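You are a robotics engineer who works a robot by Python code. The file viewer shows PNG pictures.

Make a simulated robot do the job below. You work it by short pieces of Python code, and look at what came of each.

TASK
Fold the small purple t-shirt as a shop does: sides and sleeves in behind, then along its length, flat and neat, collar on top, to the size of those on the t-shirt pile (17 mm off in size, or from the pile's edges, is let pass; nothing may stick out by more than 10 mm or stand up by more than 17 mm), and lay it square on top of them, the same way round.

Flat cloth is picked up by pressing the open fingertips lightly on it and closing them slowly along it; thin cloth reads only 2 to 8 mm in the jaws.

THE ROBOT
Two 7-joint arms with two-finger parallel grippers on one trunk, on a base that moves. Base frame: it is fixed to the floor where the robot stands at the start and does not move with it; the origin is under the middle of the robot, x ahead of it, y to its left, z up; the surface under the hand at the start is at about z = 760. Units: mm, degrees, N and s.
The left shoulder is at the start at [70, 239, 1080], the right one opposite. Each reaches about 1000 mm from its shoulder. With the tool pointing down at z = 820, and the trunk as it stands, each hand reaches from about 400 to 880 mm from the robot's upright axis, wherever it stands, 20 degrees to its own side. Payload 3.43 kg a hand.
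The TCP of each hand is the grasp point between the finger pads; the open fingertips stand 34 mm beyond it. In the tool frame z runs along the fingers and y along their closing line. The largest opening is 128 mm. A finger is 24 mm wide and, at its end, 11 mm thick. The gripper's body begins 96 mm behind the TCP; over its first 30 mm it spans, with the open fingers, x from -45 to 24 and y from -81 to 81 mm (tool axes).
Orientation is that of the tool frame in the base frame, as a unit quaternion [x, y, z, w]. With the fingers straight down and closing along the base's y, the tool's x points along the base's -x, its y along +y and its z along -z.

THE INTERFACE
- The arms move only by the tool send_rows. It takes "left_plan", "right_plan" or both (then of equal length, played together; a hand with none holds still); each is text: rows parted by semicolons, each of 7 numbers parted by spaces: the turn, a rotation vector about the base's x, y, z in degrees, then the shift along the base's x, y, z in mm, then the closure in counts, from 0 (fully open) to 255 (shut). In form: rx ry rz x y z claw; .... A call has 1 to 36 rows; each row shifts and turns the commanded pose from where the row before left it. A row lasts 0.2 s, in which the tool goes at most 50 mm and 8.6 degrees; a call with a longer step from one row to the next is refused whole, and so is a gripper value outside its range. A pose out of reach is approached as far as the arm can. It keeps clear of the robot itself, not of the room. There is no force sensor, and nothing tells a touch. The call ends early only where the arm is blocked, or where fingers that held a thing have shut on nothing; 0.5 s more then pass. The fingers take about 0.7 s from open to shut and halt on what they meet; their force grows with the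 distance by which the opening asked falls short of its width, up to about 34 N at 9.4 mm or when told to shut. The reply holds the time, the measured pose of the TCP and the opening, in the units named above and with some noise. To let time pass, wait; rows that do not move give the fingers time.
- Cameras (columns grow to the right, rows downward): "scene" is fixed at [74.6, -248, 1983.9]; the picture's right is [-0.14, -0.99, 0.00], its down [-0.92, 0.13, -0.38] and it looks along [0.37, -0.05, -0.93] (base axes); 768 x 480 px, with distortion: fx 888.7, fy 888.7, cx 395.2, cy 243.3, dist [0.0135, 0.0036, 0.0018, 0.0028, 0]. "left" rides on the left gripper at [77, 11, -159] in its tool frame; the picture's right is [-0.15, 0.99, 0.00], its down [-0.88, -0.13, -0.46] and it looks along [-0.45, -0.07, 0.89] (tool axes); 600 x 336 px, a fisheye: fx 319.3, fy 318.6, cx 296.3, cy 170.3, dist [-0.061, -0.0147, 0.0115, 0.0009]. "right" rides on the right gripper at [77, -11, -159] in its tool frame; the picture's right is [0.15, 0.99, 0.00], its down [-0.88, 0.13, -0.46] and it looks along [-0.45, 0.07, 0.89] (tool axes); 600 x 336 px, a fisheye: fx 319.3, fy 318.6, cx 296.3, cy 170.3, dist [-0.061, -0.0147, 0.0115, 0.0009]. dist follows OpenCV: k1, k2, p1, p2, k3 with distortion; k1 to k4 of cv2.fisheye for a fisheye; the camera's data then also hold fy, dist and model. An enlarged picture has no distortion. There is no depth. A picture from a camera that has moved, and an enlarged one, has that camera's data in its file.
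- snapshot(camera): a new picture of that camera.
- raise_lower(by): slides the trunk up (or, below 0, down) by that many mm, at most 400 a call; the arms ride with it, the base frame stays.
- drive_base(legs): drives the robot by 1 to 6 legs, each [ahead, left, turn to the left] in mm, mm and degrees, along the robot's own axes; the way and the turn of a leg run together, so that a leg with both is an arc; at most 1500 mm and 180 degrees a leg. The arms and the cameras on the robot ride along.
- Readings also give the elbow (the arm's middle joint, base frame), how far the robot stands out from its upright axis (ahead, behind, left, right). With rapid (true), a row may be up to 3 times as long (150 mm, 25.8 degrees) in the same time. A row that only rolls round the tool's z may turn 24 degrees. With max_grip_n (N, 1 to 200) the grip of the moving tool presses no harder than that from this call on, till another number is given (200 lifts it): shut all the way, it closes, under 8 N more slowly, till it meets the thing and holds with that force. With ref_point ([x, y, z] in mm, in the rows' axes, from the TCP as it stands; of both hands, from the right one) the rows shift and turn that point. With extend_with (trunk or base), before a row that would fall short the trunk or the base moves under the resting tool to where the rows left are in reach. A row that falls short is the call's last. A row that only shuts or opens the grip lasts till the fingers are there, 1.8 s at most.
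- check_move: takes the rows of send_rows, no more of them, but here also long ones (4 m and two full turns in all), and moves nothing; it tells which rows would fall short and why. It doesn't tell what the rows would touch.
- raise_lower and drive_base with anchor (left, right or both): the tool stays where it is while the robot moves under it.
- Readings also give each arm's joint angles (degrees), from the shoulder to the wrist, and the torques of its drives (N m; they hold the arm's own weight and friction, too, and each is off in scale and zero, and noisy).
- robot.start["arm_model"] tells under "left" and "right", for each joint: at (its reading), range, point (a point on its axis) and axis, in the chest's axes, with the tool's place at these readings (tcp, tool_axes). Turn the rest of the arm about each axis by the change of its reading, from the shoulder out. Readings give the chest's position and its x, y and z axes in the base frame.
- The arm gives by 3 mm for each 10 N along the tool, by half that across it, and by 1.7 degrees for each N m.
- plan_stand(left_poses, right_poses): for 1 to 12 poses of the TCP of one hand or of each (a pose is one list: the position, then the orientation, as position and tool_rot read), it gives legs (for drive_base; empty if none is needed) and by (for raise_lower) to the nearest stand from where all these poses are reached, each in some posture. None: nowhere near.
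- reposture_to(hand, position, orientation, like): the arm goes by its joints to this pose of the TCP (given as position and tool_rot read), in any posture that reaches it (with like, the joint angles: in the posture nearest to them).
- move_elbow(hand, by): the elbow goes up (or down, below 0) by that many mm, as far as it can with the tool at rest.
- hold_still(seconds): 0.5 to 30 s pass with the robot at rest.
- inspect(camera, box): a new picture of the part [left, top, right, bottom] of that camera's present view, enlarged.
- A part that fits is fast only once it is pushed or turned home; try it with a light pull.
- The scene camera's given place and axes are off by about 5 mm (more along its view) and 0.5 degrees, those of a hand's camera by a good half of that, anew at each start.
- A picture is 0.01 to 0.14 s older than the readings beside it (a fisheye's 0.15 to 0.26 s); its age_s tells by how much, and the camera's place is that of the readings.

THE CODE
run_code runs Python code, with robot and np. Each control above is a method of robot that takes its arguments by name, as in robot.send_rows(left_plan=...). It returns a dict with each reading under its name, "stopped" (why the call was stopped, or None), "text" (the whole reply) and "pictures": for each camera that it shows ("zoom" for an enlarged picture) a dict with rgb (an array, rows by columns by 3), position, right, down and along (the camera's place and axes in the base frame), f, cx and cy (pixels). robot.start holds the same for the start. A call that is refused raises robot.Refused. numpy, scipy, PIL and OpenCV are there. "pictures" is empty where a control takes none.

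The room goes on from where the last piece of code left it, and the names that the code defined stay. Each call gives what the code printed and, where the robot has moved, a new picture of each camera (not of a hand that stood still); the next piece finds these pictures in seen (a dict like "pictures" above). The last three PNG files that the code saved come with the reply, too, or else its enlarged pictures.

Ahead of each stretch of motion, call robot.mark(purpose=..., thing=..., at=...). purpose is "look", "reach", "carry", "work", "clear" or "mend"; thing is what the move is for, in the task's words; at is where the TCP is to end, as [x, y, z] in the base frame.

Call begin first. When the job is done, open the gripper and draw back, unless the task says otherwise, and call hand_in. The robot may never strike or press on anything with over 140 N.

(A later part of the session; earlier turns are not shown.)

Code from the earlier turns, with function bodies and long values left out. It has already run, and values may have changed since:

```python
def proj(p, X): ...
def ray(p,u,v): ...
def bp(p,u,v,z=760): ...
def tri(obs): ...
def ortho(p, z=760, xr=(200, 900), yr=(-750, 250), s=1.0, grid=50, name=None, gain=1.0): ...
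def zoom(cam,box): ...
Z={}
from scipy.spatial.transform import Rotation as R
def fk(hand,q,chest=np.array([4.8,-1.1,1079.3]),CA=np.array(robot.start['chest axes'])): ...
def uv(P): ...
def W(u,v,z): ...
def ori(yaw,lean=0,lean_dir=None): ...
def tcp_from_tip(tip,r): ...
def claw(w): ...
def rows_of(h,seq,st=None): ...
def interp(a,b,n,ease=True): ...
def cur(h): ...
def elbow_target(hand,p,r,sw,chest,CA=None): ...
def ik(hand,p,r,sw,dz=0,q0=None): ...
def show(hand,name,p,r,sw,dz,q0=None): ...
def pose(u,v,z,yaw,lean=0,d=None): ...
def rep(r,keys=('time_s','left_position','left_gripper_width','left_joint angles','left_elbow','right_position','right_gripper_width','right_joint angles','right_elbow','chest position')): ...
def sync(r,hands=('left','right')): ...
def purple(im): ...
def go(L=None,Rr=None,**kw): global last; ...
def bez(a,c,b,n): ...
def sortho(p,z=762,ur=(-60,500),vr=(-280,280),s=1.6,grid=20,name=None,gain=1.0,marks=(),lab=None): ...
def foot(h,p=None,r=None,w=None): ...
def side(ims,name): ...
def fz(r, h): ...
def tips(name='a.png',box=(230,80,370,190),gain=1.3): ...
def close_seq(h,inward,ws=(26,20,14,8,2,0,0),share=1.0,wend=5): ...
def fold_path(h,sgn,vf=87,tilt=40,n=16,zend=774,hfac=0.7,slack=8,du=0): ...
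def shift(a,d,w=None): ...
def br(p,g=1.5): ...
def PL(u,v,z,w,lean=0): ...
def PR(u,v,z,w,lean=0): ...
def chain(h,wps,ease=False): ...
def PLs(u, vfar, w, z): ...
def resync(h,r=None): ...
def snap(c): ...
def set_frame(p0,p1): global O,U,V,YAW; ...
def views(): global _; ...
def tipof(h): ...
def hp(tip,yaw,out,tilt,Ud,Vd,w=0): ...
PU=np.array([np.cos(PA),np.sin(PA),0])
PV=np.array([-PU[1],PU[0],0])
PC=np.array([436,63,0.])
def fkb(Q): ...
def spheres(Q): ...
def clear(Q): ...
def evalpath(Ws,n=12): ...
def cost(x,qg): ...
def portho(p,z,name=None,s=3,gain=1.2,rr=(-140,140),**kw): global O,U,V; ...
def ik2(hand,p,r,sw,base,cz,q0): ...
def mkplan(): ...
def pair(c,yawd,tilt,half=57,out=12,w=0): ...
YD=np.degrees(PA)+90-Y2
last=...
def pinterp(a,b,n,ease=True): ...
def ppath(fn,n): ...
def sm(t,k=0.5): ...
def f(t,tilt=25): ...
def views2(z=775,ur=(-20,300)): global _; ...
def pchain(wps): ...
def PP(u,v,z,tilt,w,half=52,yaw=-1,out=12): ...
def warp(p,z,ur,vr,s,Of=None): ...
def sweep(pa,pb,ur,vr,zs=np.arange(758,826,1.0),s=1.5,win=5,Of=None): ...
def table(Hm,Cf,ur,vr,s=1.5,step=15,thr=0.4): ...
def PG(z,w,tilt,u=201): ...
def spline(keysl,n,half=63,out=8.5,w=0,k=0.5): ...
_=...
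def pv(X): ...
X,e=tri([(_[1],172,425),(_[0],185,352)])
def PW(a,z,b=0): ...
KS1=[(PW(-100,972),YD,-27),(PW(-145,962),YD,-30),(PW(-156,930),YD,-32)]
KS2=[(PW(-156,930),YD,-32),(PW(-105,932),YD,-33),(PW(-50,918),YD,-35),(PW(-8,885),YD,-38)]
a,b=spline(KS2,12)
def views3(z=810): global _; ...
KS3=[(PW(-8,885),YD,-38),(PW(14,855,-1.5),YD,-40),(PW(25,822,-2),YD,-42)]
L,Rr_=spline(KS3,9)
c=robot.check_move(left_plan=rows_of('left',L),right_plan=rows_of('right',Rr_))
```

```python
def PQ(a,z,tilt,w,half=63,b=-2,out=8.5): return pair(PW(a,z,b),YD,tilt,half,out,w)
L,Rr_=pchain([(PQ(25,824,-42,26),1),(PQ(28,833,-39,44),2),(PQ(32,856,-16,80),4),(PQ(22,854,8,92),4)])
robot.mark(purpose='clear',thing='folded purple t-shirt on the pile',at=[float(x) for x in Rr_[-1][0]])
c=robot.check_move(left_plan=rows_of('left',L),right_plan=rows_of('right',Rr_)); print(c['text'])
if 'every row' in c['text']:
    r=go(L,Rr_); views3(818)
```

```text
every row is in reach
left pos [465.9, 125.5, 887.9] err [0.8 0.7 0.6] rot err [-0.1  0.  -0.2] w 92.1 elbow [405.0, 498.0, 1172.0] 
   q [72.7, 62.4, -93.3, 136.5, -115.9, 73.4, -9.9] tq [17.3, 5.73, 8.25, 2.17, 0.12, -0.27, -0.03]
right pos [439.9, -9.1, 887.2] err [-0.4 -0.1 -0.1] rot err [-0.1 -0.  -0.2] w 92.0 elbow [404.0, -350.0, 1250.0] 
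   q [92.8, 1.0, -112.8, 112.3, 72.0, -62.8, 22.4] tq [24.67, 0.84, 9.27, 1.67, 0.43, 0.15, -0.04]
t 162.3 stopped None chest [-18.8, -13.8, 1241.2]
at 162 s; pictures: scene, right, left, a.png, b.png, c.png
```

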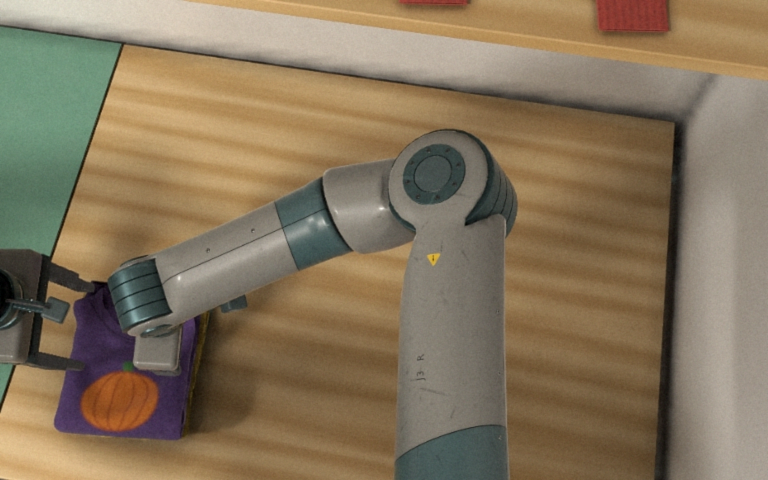

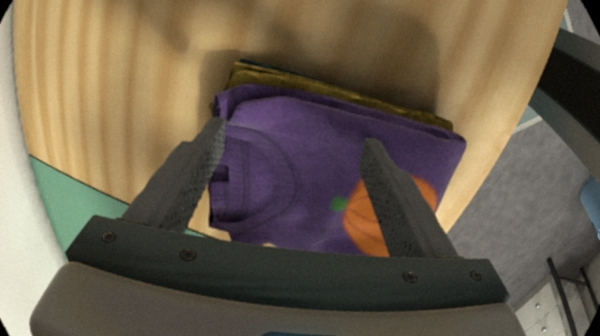

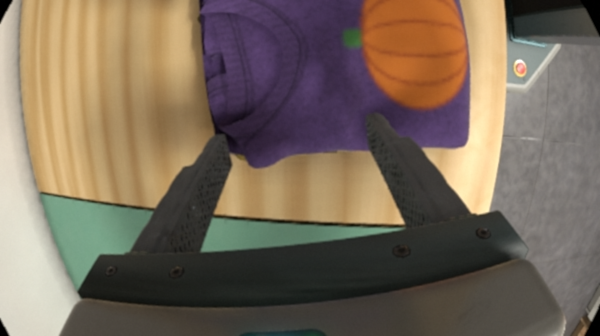

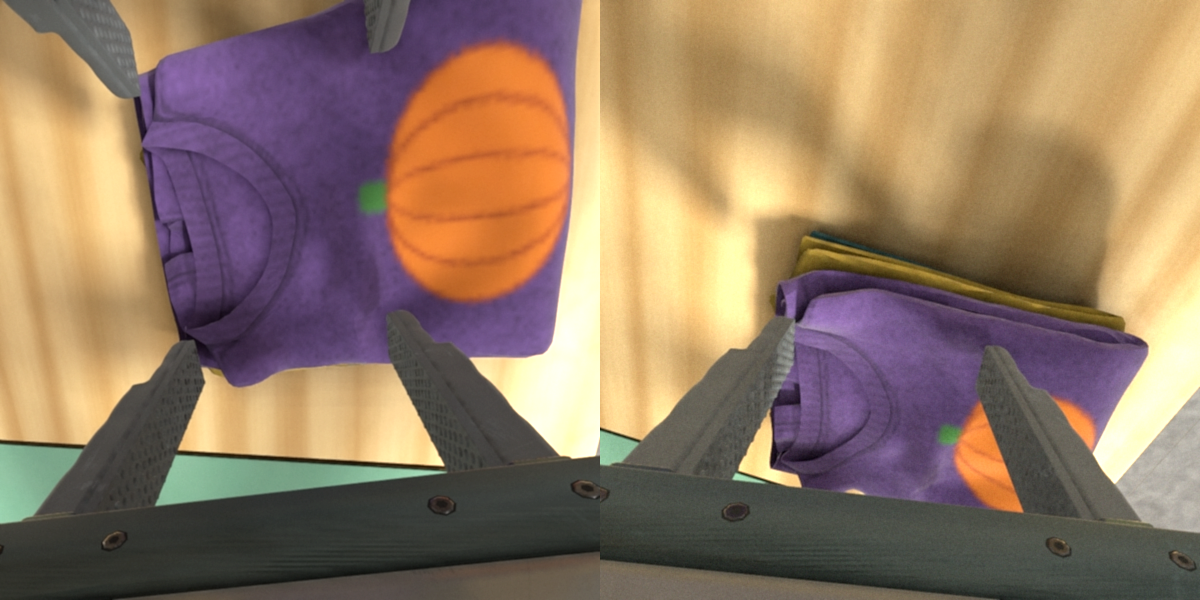

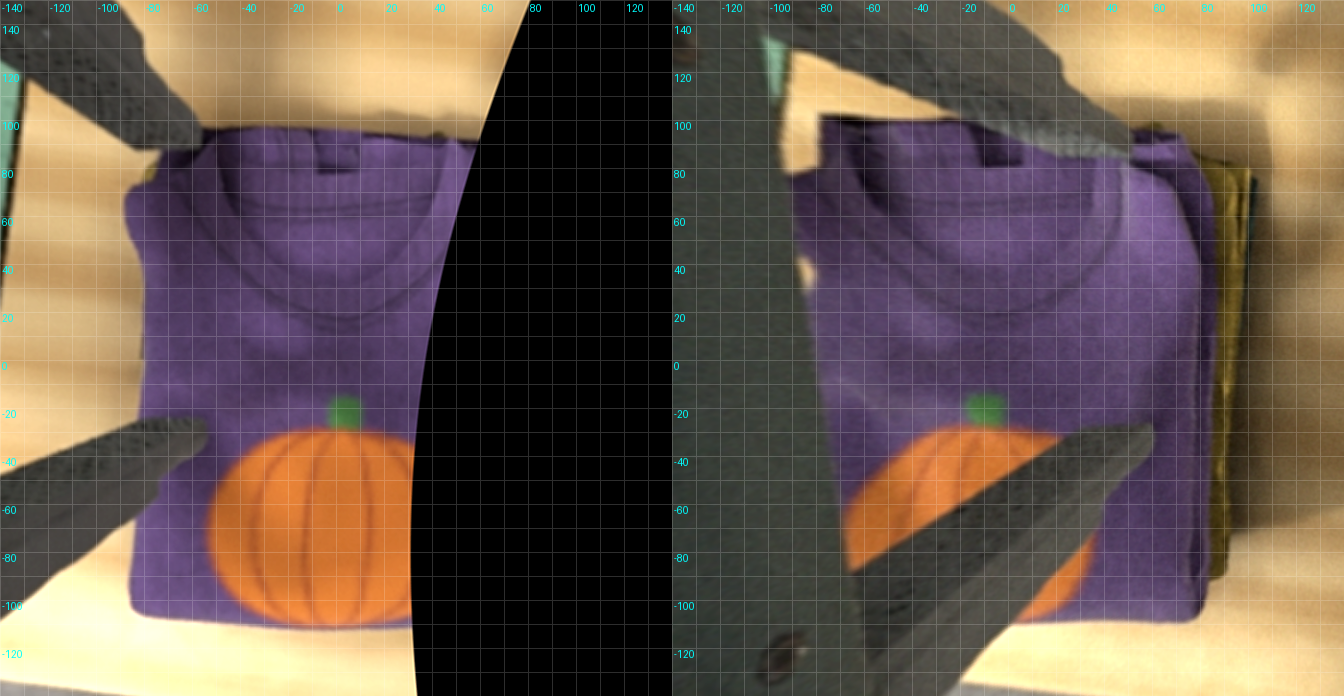

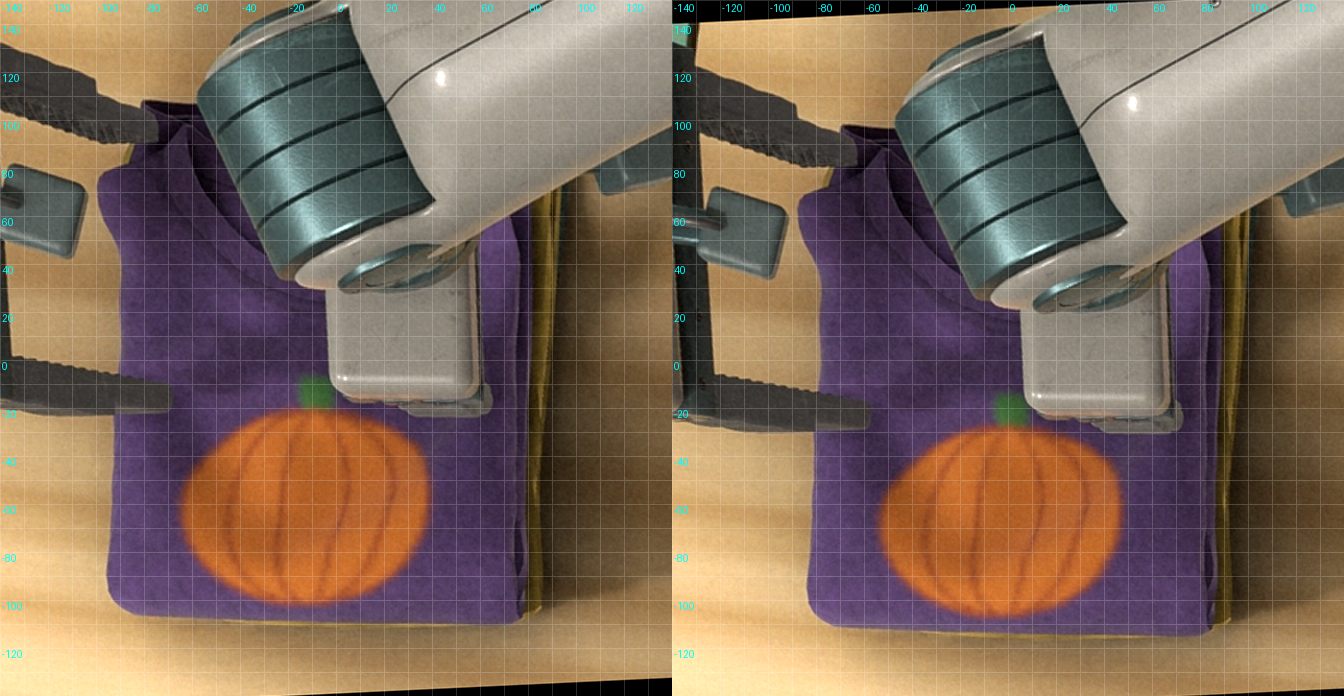

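```python
Of=(PC,-PV,PU)
pl=zoom('left',[190,0,480,175]); pr=zoom('right',[200,60,475,260]); ps=Z['e']
ur,vr=(-90,95),(-115,110)
for a,b in ((pl,pr),(pl,ps),(pr,ps)):
    Hm,Cf=sweep(a,b,ur,vr,zs=np.arange(790,860,1.0),Of=Of,win=6); table(Hm,Cf,ur,vr)
Z['pl']=zoom('left',[180,0,340,175]); Z['pr']=zoom('right',[190,55,350,255])
side([br(Z['pl'],1.7),br(Z['pr'],1.7)],'a.png')
br(zoom('right',[200,55,475,170]),1.6).resize((1000,1000)).save('b.png')
```

```text
v\u  -85  -70  -55  -40  -25  -10    5   20   35   50   65   80
   105    .    .  833    .    .  859  852  826    .  799  795    .
    90    .    .    .    .  791  859  857    .    .    .    .    .
    75    .    .    .    .  802    .    .    .    .    .  859    .
    60  819    .  833  851    .    .    .    .    .  829  828    .
    45  816  830  801  824  821  820    .  793    .  826  854  823
    30  800    .    .  823  823    .    .    .  826    .    .    .
    15  799    .    .    .  825    .    .    .    .    .    .  817
     0    .    .    .    .    .    .    .    .    .    .  830  853
   -15    .    .    .    .    .  850    .    .    .  827    .  833
   -30    .    .    .  826  830  847  820    .    .    .    .    .
   -45    .    .    .  828  828  830    .    .    .    .    .    .
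   -60  799    .  836  830  854    .    .    .    .    .    .    .
   -75    .    .  834    .    .    .    .    .    .  841    .    .
   -90    .    .    .    .    .    .    .    .  843    .    .    .
  -105    .    .    .    .    .    .    .    .  859    .    .    .
   v\u  -85  -70  -55  -40  -25  -10    5   20   35   50   65   80
   105    .    .    .    .    .    .  793    .    .  803    .    .
    90    .    .    .    .    .    .    .    .    .    .    .    .
    75  817  823  830    .    .    .    .    .    .    .    .    .
    60  826  829  827  825    .    .    .    .    .    .    .    .
    45  824  824  824  822  820    .    .    .    .    .    .  821
    30  813  817  819  820  822    .    .    .  828    .    .    .
    15  813  819  821  821  823  824    .    .    .    .    .  840
     0  814  822  824  826  827  826    .    .    .    .    .    .
   -15    .    .  826  828  829  829    .    .    .    .    .  853
   -30    .    .    .  820  822  823  825  825  837    .    .    .
   -45    .    .  824  819  821  823  821  820  821    .    .    .
   -60    .    .  827  821  821  823  822  822  828  836    .    .
   -75  813  829  830  824  824  823  827    .  835  837    .    .
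   -90  812  829  831  833  831  828  833  835  836  836    .    .
  -105  821  815  815    .    .  823    .    .    .  814    .    .
   v\u  -85  -70  -55  -40  -25  -10    5   20   35   50   65   80
   105  822  824  823    .    .    .    .    .    .  801  805  815
    90    .    .    .    .  813    .    .    .    .    .    .    .
    75    .  801  836    .    .    .    .    .    .    .    .    .
    60  813    .  834  829    .    .    .    .    .    .    .    .
    45  816  831  793  824  823    .  846    .    .    .    .  829
    30    .    .    .  823  824    .    .  814  825    .    .  832
    15  797    .    .    .  826  833    .    .    .    .    .    .
     0    .    .    .    .    .    .    .    .    .    .    .  838
   -15    .    .    .  806    .    .    .    .    .    .  841  841
   -30    .    .    .    .    .    .  826    .    .    .    .    .
   -45    .    .    .  790  856  838    .    .    .    .    .    .
   -60    .    .    .  839  834    .    .    .    .    .    .    .
   -75    .    .  836    .    .    .    .    .    .    .    .    .
   -90    .    .    .    .    .    .    .  803    .    .    .    .
  -105    .    .    .    .    .    .    .  858  812    .    .    .
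at 162 s; pictures: a.png, b.png
```

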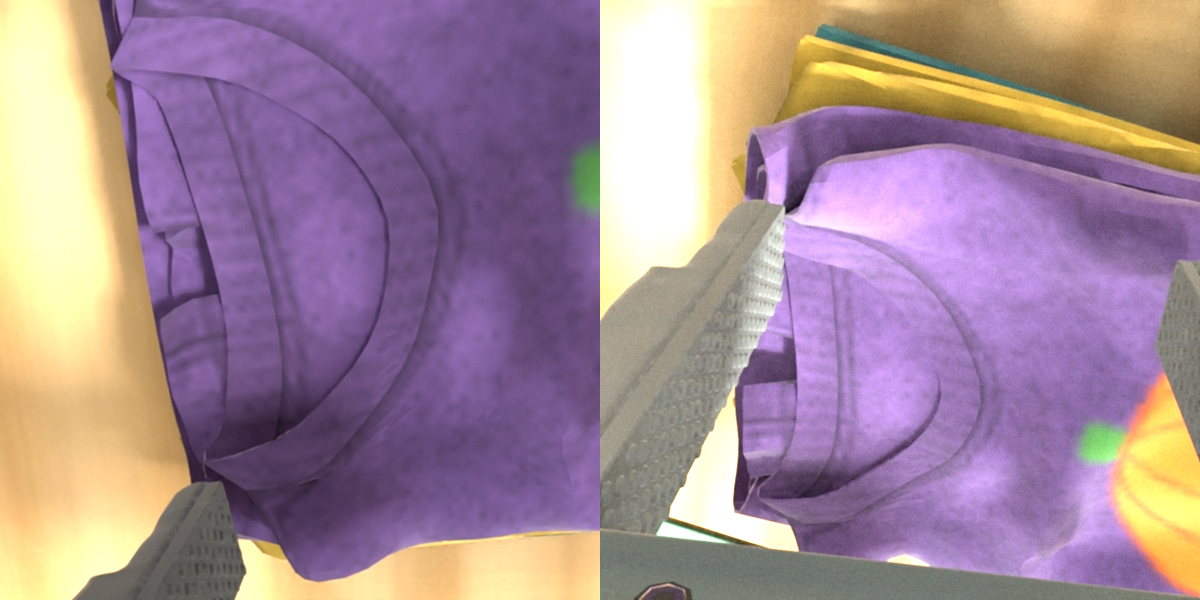

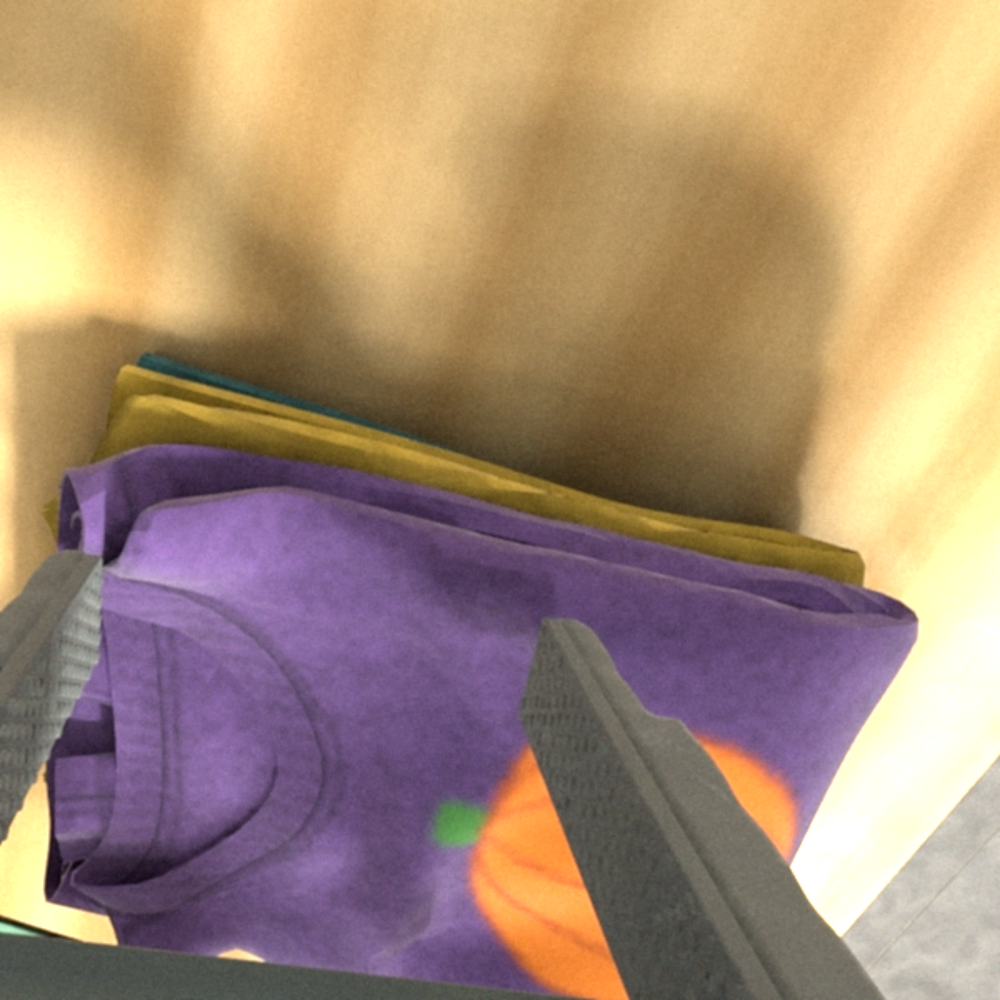

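```python
L,Rr_=pchain([(PQ(60,866,-4,70),3),(PQ(105,868,-22,48),3),(PQ(122,852,-33,40,half=62),3)])
robot.mark(purpose='mend',thing='folded purple t-shirt: draw the top half forward over the hem',at=[float(x) for x in Rr_[-1][0]])
c=robot.check_move(left_plan=rows_of('left',L),right_plan=rows_of('right',Rr_)); print(c['text'])
if 'every row' in c['text']:
    r=go(L,Rr_)
    Z['pl']=zoom('left',[270,0,430,170]); Z['pr']=zoom('right',[280,60,440,250])
    side([br(Z['pl'],1.7).resize((750,750)),br(Z['pr'],1.7).resize((750,750))],'a.png')
    Z['e']=zoom('scene',[30,260,230,450]); portho(Z['e'],822,s=3.4,name='c.png',gain=1.5)
```

```text
every row is in reach
left pos [586.0, 102.3, 881.6] err [0.2 0.9 1.4] rot err [ 0.1 -0.  -0.1] w 40.0 elbow [494.0, 359.0, 1159.0] 
   q [76.3, 40.4, -92.0, 78.9, -69.8, 95.7, -45.8] tq [27.62, 3.87, 9.1, 1.3, 0.69, 0.27, -0.07]
right pos [561.5, -30.4, 881.1] err [0.1 0.  0.9] rot err [0.  0.  0.3] w 39.9 elbow [405.0, -276.0, 1159.0] 
   q [79.3, -8.4, -100.0, 45.6, 118.9, -91.3, -40.0] tq [30.64, -1.32, 6.08, 1.88, 1.02, -0.2, 0.01]
t 164.7 stopped None chest [-17.7, -14.1, 1242.1]
at 165 s; pictures: scene, right, left, a.png, c.png
```

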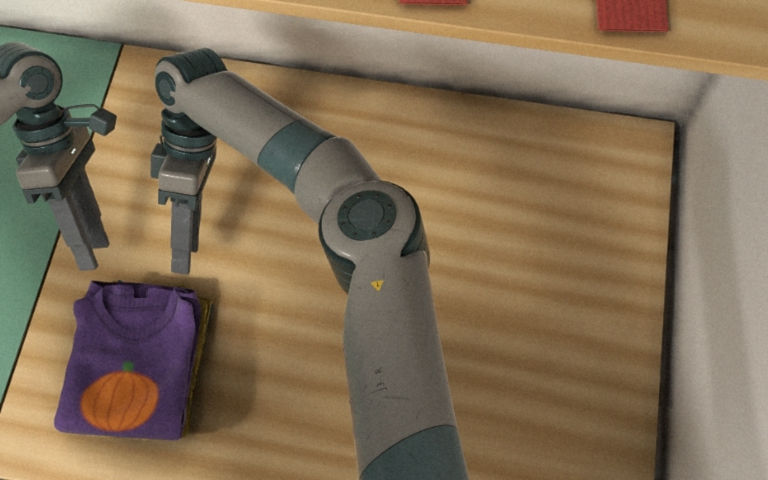

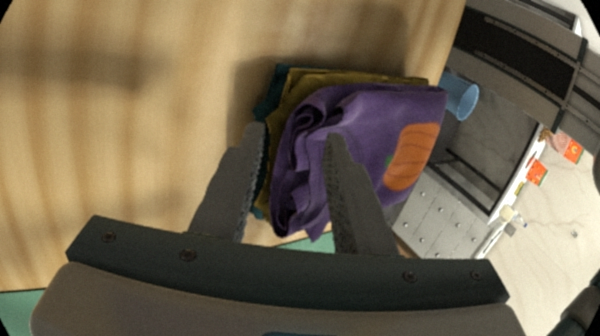

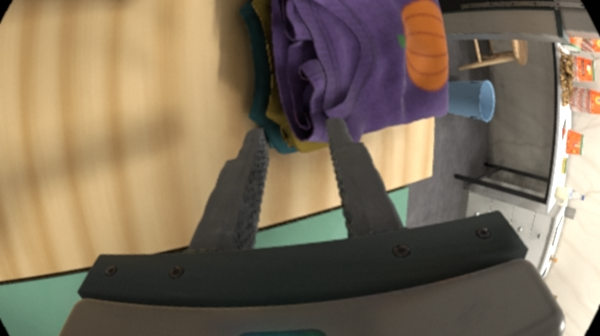

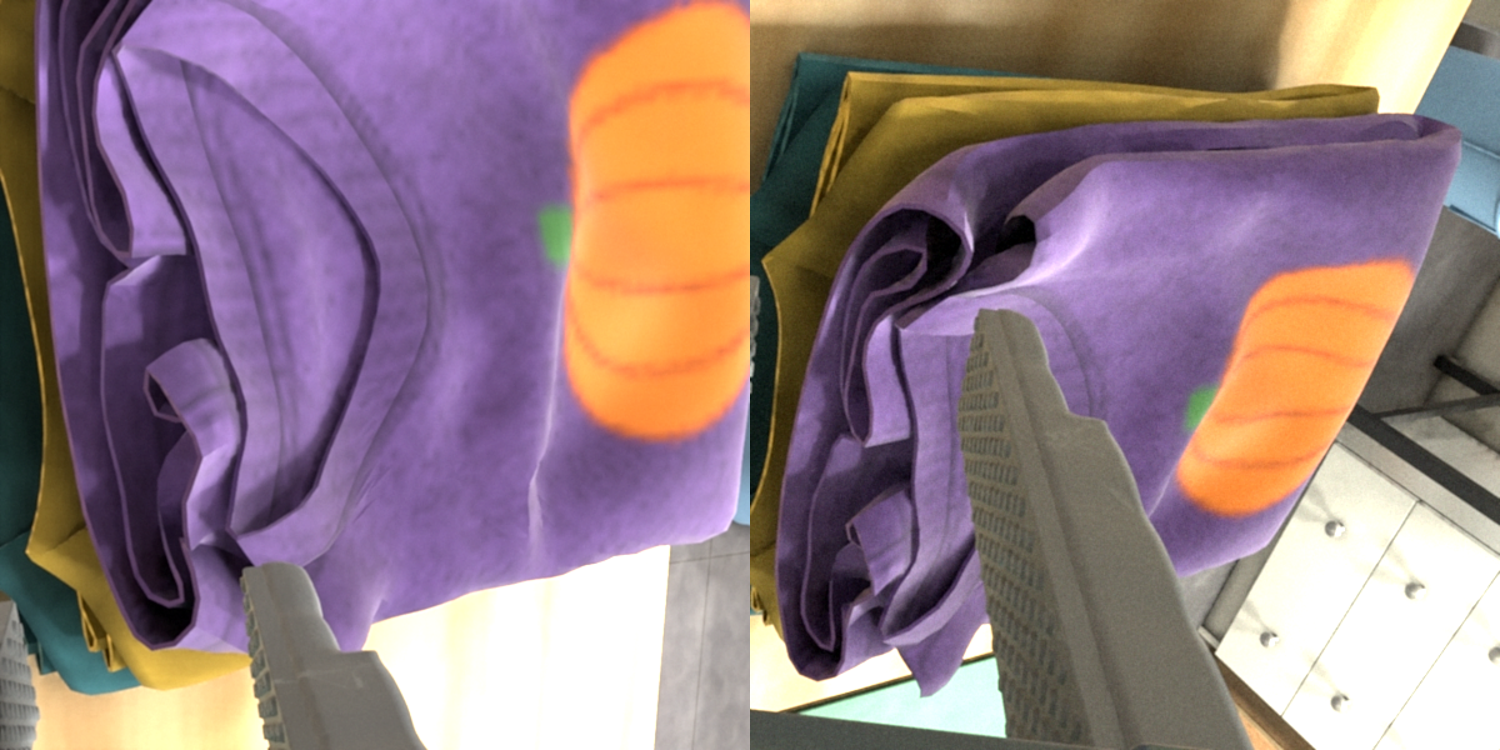

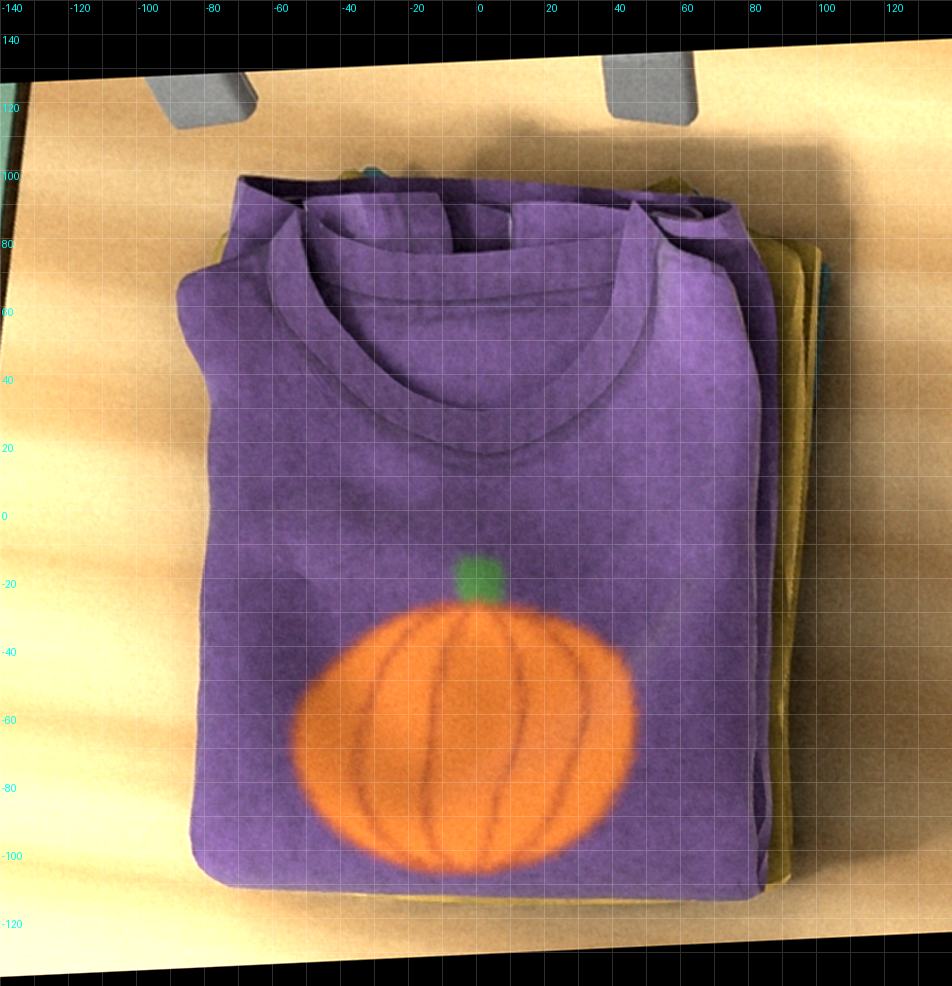

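```python
def spx(a,b,z=822):  # pixel in the scene zoom of a point picked in the pile ortho
    return proj(Z['e'],PC+b*PU-a*PV+[0,0,z])[0]
k=0.8
pts={'R tip':((120,48),(150,325),(46,91)),'L tip':((232,535),(135,640),(-51,89)),'R flap':((133,255),(117,443),(11,90.5)),'L flap':((147,370),(97,530),(-11,93)),
'L sh':(None,(172,695),(-87,69)),'R sh':(None,(262,212),(73,71)),'neck front':((378,265),None,(1,29.5)),'back neck':((205,310),(160,440),None),'hem L':((150,648),(60,680),None),'hem R top':(None,(205,215),(76,90)),'stem':((540,235),(440,410),(0,-14))}
for n,(a,b,c) in pts.items():
    obs=[]
    if a: obs.append((Z['pl'],a[0]*k,a[1]*k))
    if b: obs.append((Z['pr'],b[0]*k,b[1]*k))
    if c: obs.append((Z['e'],*spx(*c)))
    X,e=tri(obs); print(n,pv(X),e)
for a,b in ((Z['pl'],Z['e']),(Z['pr'],Z['e']),(pl,Z['e'])):
    Hm,Cf=sweep(a,b,ur,vr,zs=np.arange(790,860,1.0),Of=Of,win=6); table(Hm,Cf,ur,vr)
```

```text
R tip [ 90.5 -45.2 823.7] [1.5, 1.5, 1.1]
L tip [ 85.5  47.5 835.9] [0.4, 1.7, 1.7]
R flap [ 91.4  -9.4 820.4] [1.2, 1.4, 1.0]
L flap [ 94.3  13.1 823.8] [1.5, 3.6, 2.9]
L sh [ 65.4  82.5 834.5] [0.5, 0.5]
R sh [ 69.7 -73.2 827.1] [1.1, 1.1]
neck front [ 28.6  -1.7 825. ] [0.1, 0.1]
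back neck [ 69.4   2.6 811.2] [1.5, 1.5]
hem L [101.9  68.9 825.6] [0.5, 0.5]
hem R top [ 88.  -76.3 829.7] [1.6, 1.6]
stem [-15.9  -2.7 832.1] [0.9, 1.4, 0.7]
   v\u  -85  -70  -55  -40  -25  -10    5   20   35   50   65   80
   105  790  818  811  801  792  791  824    .    .    .    .    .
    90    .    .  841    .  856  828    .  820  816    .    .    .
    75    .    .  835  831  831    .  823    .    .    .    .    .
    60    .  833  834  831  825  823  822    .    .  805    .    .
    45  846    .    .  827  824  823  822  821  805    .    .    .
    30    .    .  825  825  825  824  824  822  821    .    .    .
    15  810  826  827  827  829    .    .  823  822    .    .    .
     0  805  828    .    .  832    .    .    .    .    .    .    .
   -15  815    .    .    .    .    .    .    .    .    .    .    .
   -30  814  828  828    .    .    .  830  828  827    .    .    .
   -45  807  858  823  824  825  826    .  828  827    .    .    .
   -60  813    .  828  825  824  826  823  823  828  840    .    .
   -75  813    .  825  824  824  825    .    .  837  840    .    .
   -90  810    .    .    .    .  826    .    .    .    .    .    .
  -105    .  823    .    .    .  830  830  830    .    .    .    .
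   v\u  -85  -70  -55  -40  -25  -10    5   20   35   50   65   80
   105  804  811  852  799  798    .  816  815  845  836    .    .
    90    .  841  855  835    .  821    .  817  813    .    .    .
    75    .    .  835  828  828    .  820    .    .    .  797  813
    60  834  832  831    .    .  802    .    .    .    .  835  825
    45  804    .    .    .    .    .    .    .    .    .  826  823
    30    .    .    .    .    .    .    .    .  816    .    .  828
    15    .    .    .    .    .    .    .    .    .    .    .    .
     0    .    .    .    .    .    .    .    .    .    .  791    .
   -15    .    .    .    .    .    .    .    .    .    .  792  834
   -30    .    .    .    .    .    .  828  825  824    .  834    .
   -45    .    .  817  819    .  836  827  826    .    .    .    .
   -60  836    .  837  838  839  834    .    .    .  846    .    .
   -75  843    .  837  836  837  839    .    .    .    .    .    .
   -90  819    .    .    .    .    .    .    .  833    .    .    .
  -105  819    .    .    .    .  832  832  833  859    .    .    .
   v\u  -85  -70  -55  -40  -25  -10    5   20   35   50   65   80
   105    .    .  808  809  809  806  803  816  801    .  798    .
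    90    .    .    .  822    .  859  806  816  808  822    .    .
    75  819  824  831    .  827  819  817  816  824  825  828    .
    60  828  831  829  826  822  820  818  816  818  823    .  818
    45  824  822  824  821  819  819  818  817  818  820  826  856
    30  811  817  819  820  820  821  819  818  818  820  822    .
    15  813  819  822  822  823  823  821  819  819  821  822  840
     0  816  822  825  827  826  825  823  822  820  821    .    .
   -15  815  822    .    .  829  829  827  823  822  822    .    .
   -30    .    .    .  819  822  824  826  824  823    .    .    .
   -45    .    .  817  819  820  823  821  820  820    .    .    .
   -60    .    .  827  821  821  823  821  822  828  836    .    .
   -75  813  830  830  824  823  823  827    .  835  837    .    .
   -90  812  829  830  832  831  828  833  835  836  836    .    .
  -105  822  815  815    .    .  823    .    .    .    .    .    .
at 165 s; pictures: none, as the robot has not moved
```

```python
resync('left'); resync('right')
def PS(a,z,tilt,w): return PQ(a,z,tilt,w,half=66.5,b=1.5)
L,Rr_=pchain([(PS(72,852,-8,34),4),(PS(65,838,-4,34),1),(PS(64.5,814.5,-4,34),4)])
c=robot.check_move(left_plan=rows_of('left',L),right_plan=rows_of('right',Rr_)); print(c['text'])
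if 'every row' in c['text']:
    r=go(L,Rr_); _=tips(box=(215,50,385,200),gain=1.7)
    Z['e']=zoom('scene',[30,260,230,450]); portho(Z['e'],822,s=3,name='c.png',gain=1.5)
```

```text
every row is in reach
left pos [515.6, 122.7, 847.3] err [ 0.6  0.1 -0.7] rot err [ 0.2 -0.2 -0.2] w 34.0 elbow [432.0, 466.0, 1164.0] 
   q [73.2, 56.6, -94.9, 117.5, -100.3, 71.7, -24.5] tq [20.02, 5.28, 9.15, 2.56, 0.27, -0.28, -0.02]
right pos [488.8, -18.8, 847.7] err [-0.2 -0.8 -0.3] rot err [ 0.  -0.  -0.4] w 33.9 elbow [402.0, -356.0, 1212.0] 
   q [87.6, 1.9, -112.2, 94.2, 90.0, -59.4, -1.7] tq [26.47, -0.89, 8.56, 1.55, 0.49, 0.35, -0.01]
t 167.0 stopped None chest [-18.3, -13.9, 1242.1]
at 167 s; pictures: scene, right, left, a.png, c.png
```

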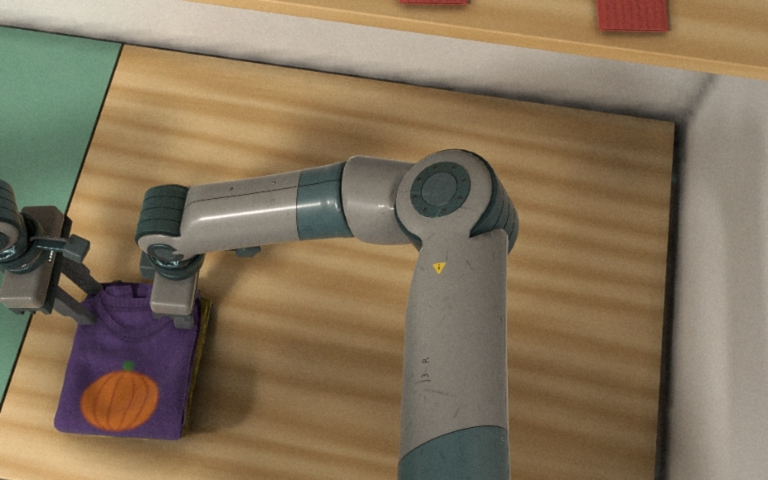

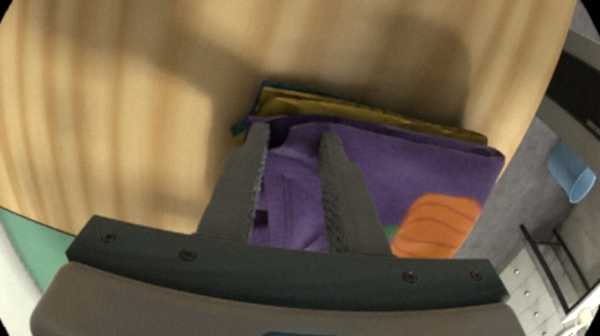

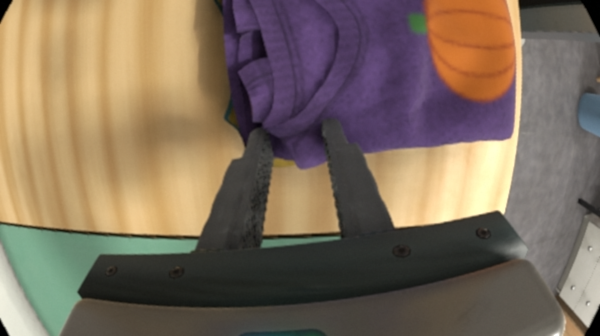

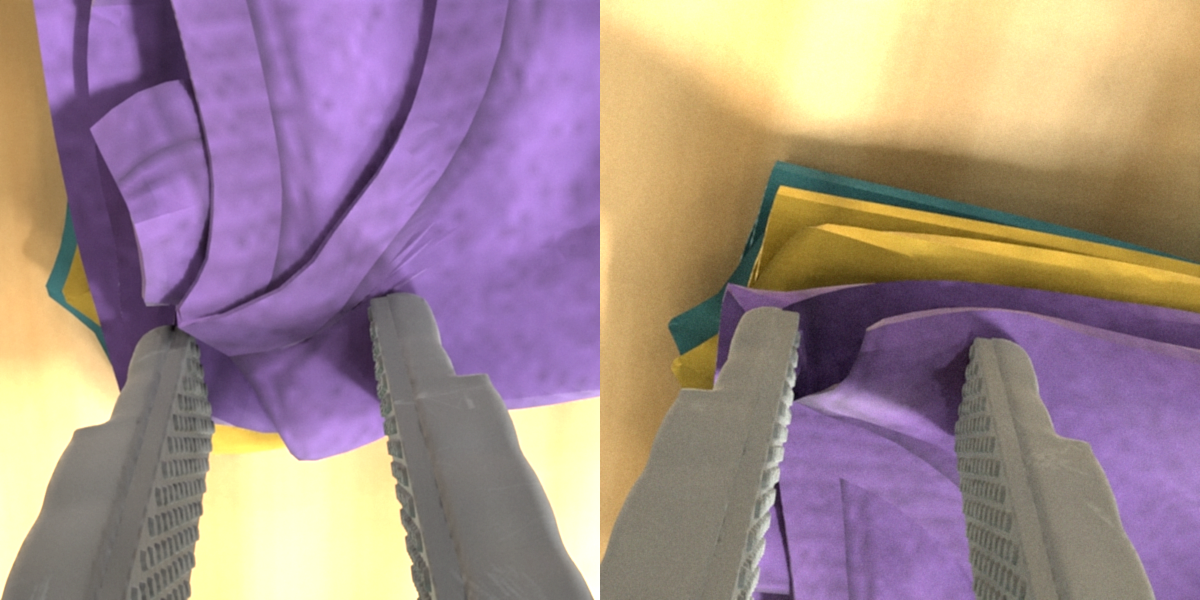

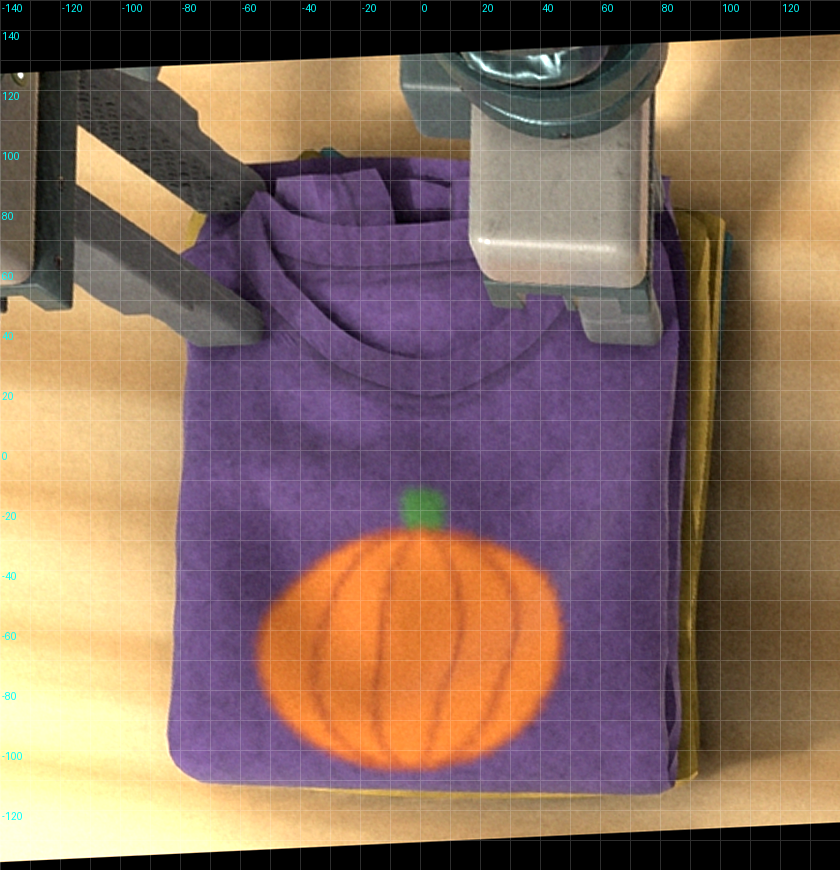

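```python
print(cur('left'), cur('right'))
pl=snap('left'); pr=snap('right'); ps=snap('scene')
from PIL import Image
Image.fromarray(pl['rgb']).save('l.png'); Image.fromarray(pr['rgb']).save('r.png')
z=zoom('scene',[30,260,230,450]); Image.fromarray(z['rgb']).save('s.png')
```

```text
(array([515.03417591, 122.62104531, 848.04462679]), Rotation.from_matrix(array([[-0.17009582, -0.98085975, -0.09477114],
                            [-0.97433367,  0.18179161, -0.13276185],
                            [ 0.14744935,  0.06975647, -0.98660667]])), 34.0) (array([488.96519448, -18.03459176, 848.04462679]), Rotation.from_matrix(array([[-0.19037184, -0.98085975, -0.04089889],
                            [-0.97057573,  0.18179161,  0.1579068 ],
                            [-0.14744935,  0.06975647, -0.98660667]])), 34.0)
at 167 s; pictures: l.png, r.png, s.png
```

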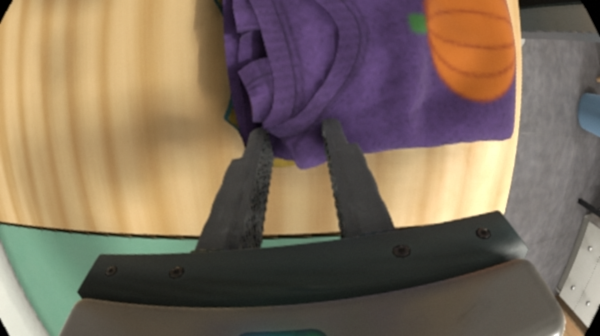

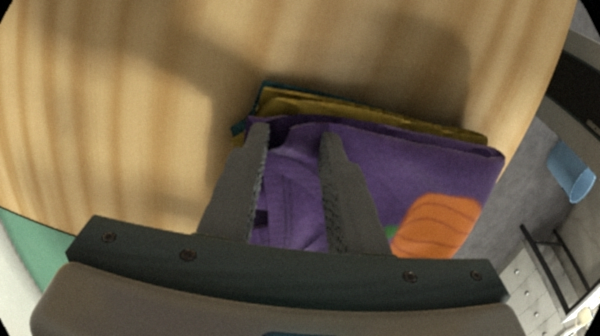

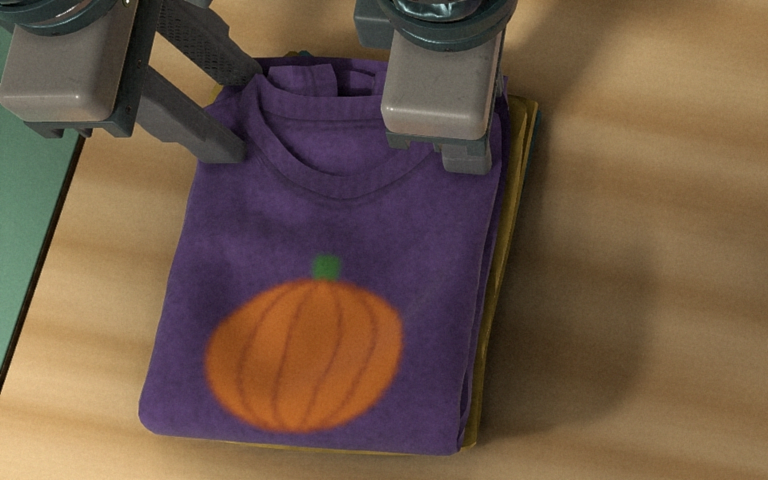

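```python
p0=PW(80,848,68)
robot.mark(purpose='mend',thing='purple t-shirt: pinch the shoulders to draw the top half over the hem',at=[float(x) for x in p0])
ws=(29,24,19,14,9,4,0,0)
L=close_seq('left',PU,ws=ws,share=1); Rr=close_seq('right',PU,ws=ws,share=1)
r=go(L,Rr)
tips(box=(200,60,400,200))
z=zoom('scene',[30,260,230,450]); Image.fromarray(z['rgb']).save('s.png')
portho(z,823,'o.png')
```

```text
left pos [529.8, 119.9, 847.5] err [ 0.5 -0.1 -0.5] rot err [-0.   0.1  0.1] w 4.2 elbow [436.0, 460.0, 1163.0] 
   q [73.5, 55.7, -94.3, 114.8, -99.0, 71.8, -26.3] tq [21.22, 4.08, 10.02, 1.92, 0.18, -0.15, -0.02]
right pos [503.4, -21.2, 848.2] err [ 0.2 -0.5  0.2] rot err [-0.2 -0.2 -0.4] w 1.9 elbow [403.0, -352.0, 1214.0] 
   q [87.9, 1.4, -112.5, 91.4, 91.8, -59.4, -4.5] tq [27.04, -0.17, 8.61, 1.27, 0.52, 0.23, -0.03]
t 174.1 stopped None chest [-18.6, -13.9, 1241.5]
at 175 s; pictures: scene, right, left, a.png, s.png, o.png
```

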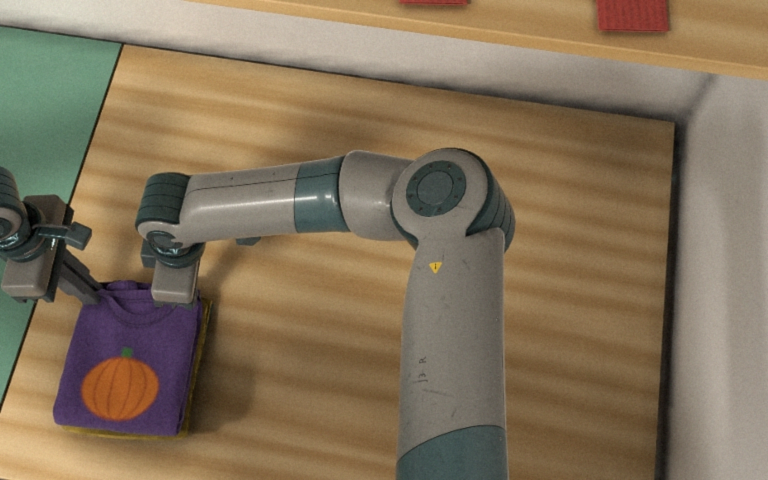

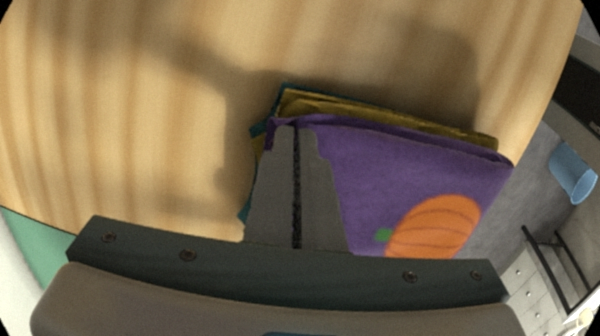

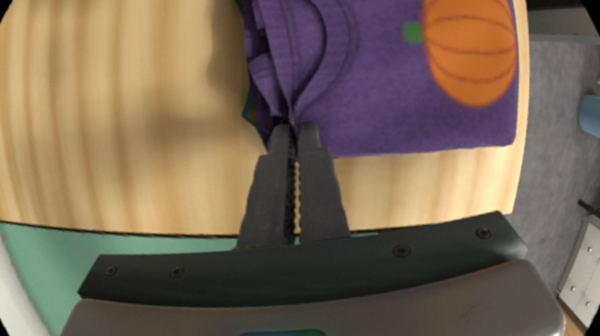

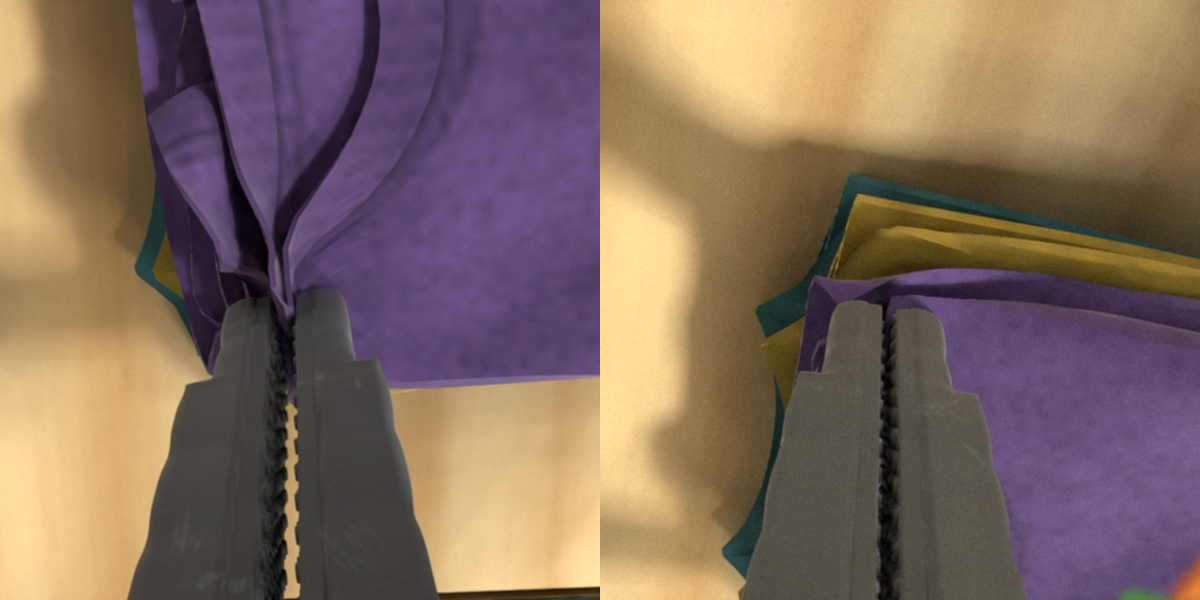

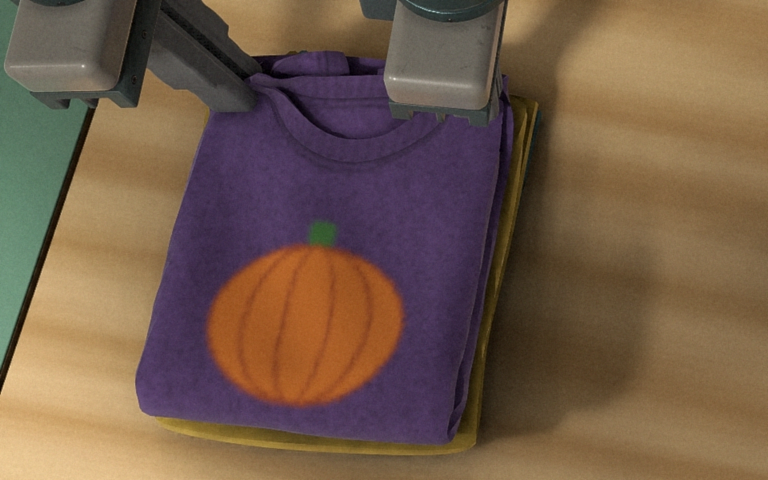

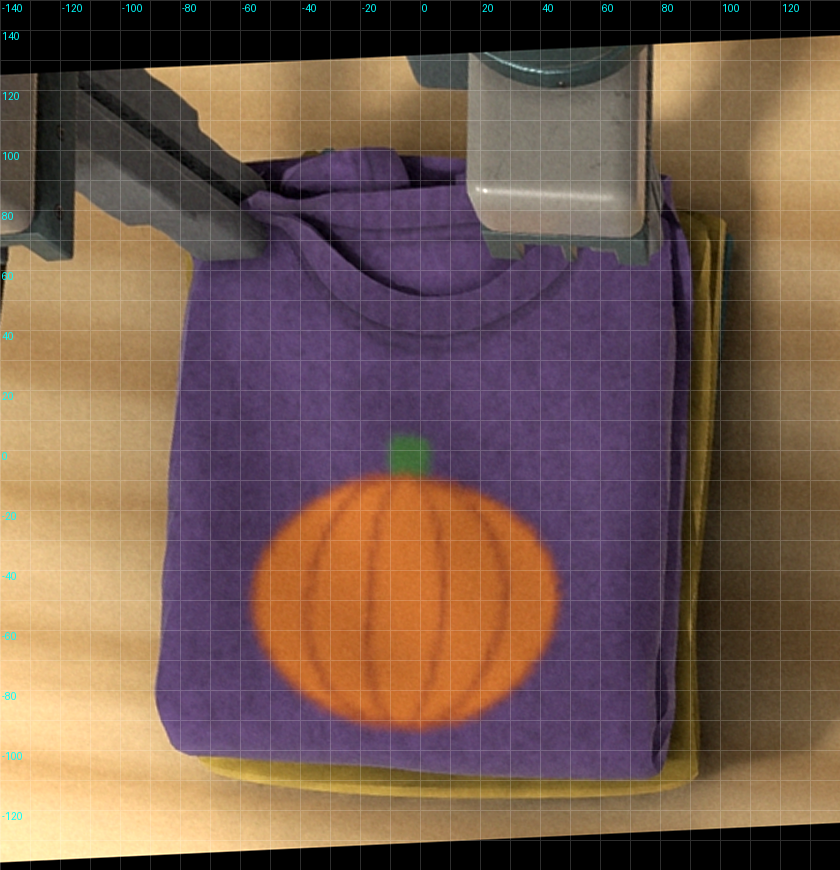

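```python
ps2=snap('scene')
A=portho(ps,823,None,s=3); B=portho(ps2,823,None,s=3)
side([A,B],'o.png')
pl2=snap('left'); pr2=snap('right')
A=portho(pl2,820,None,s=3); B=portho(pr2,820,None,s=3)
side([A,B],'o2.png')
```

```text
at 175 s; pictures: o.png, o2.png
```

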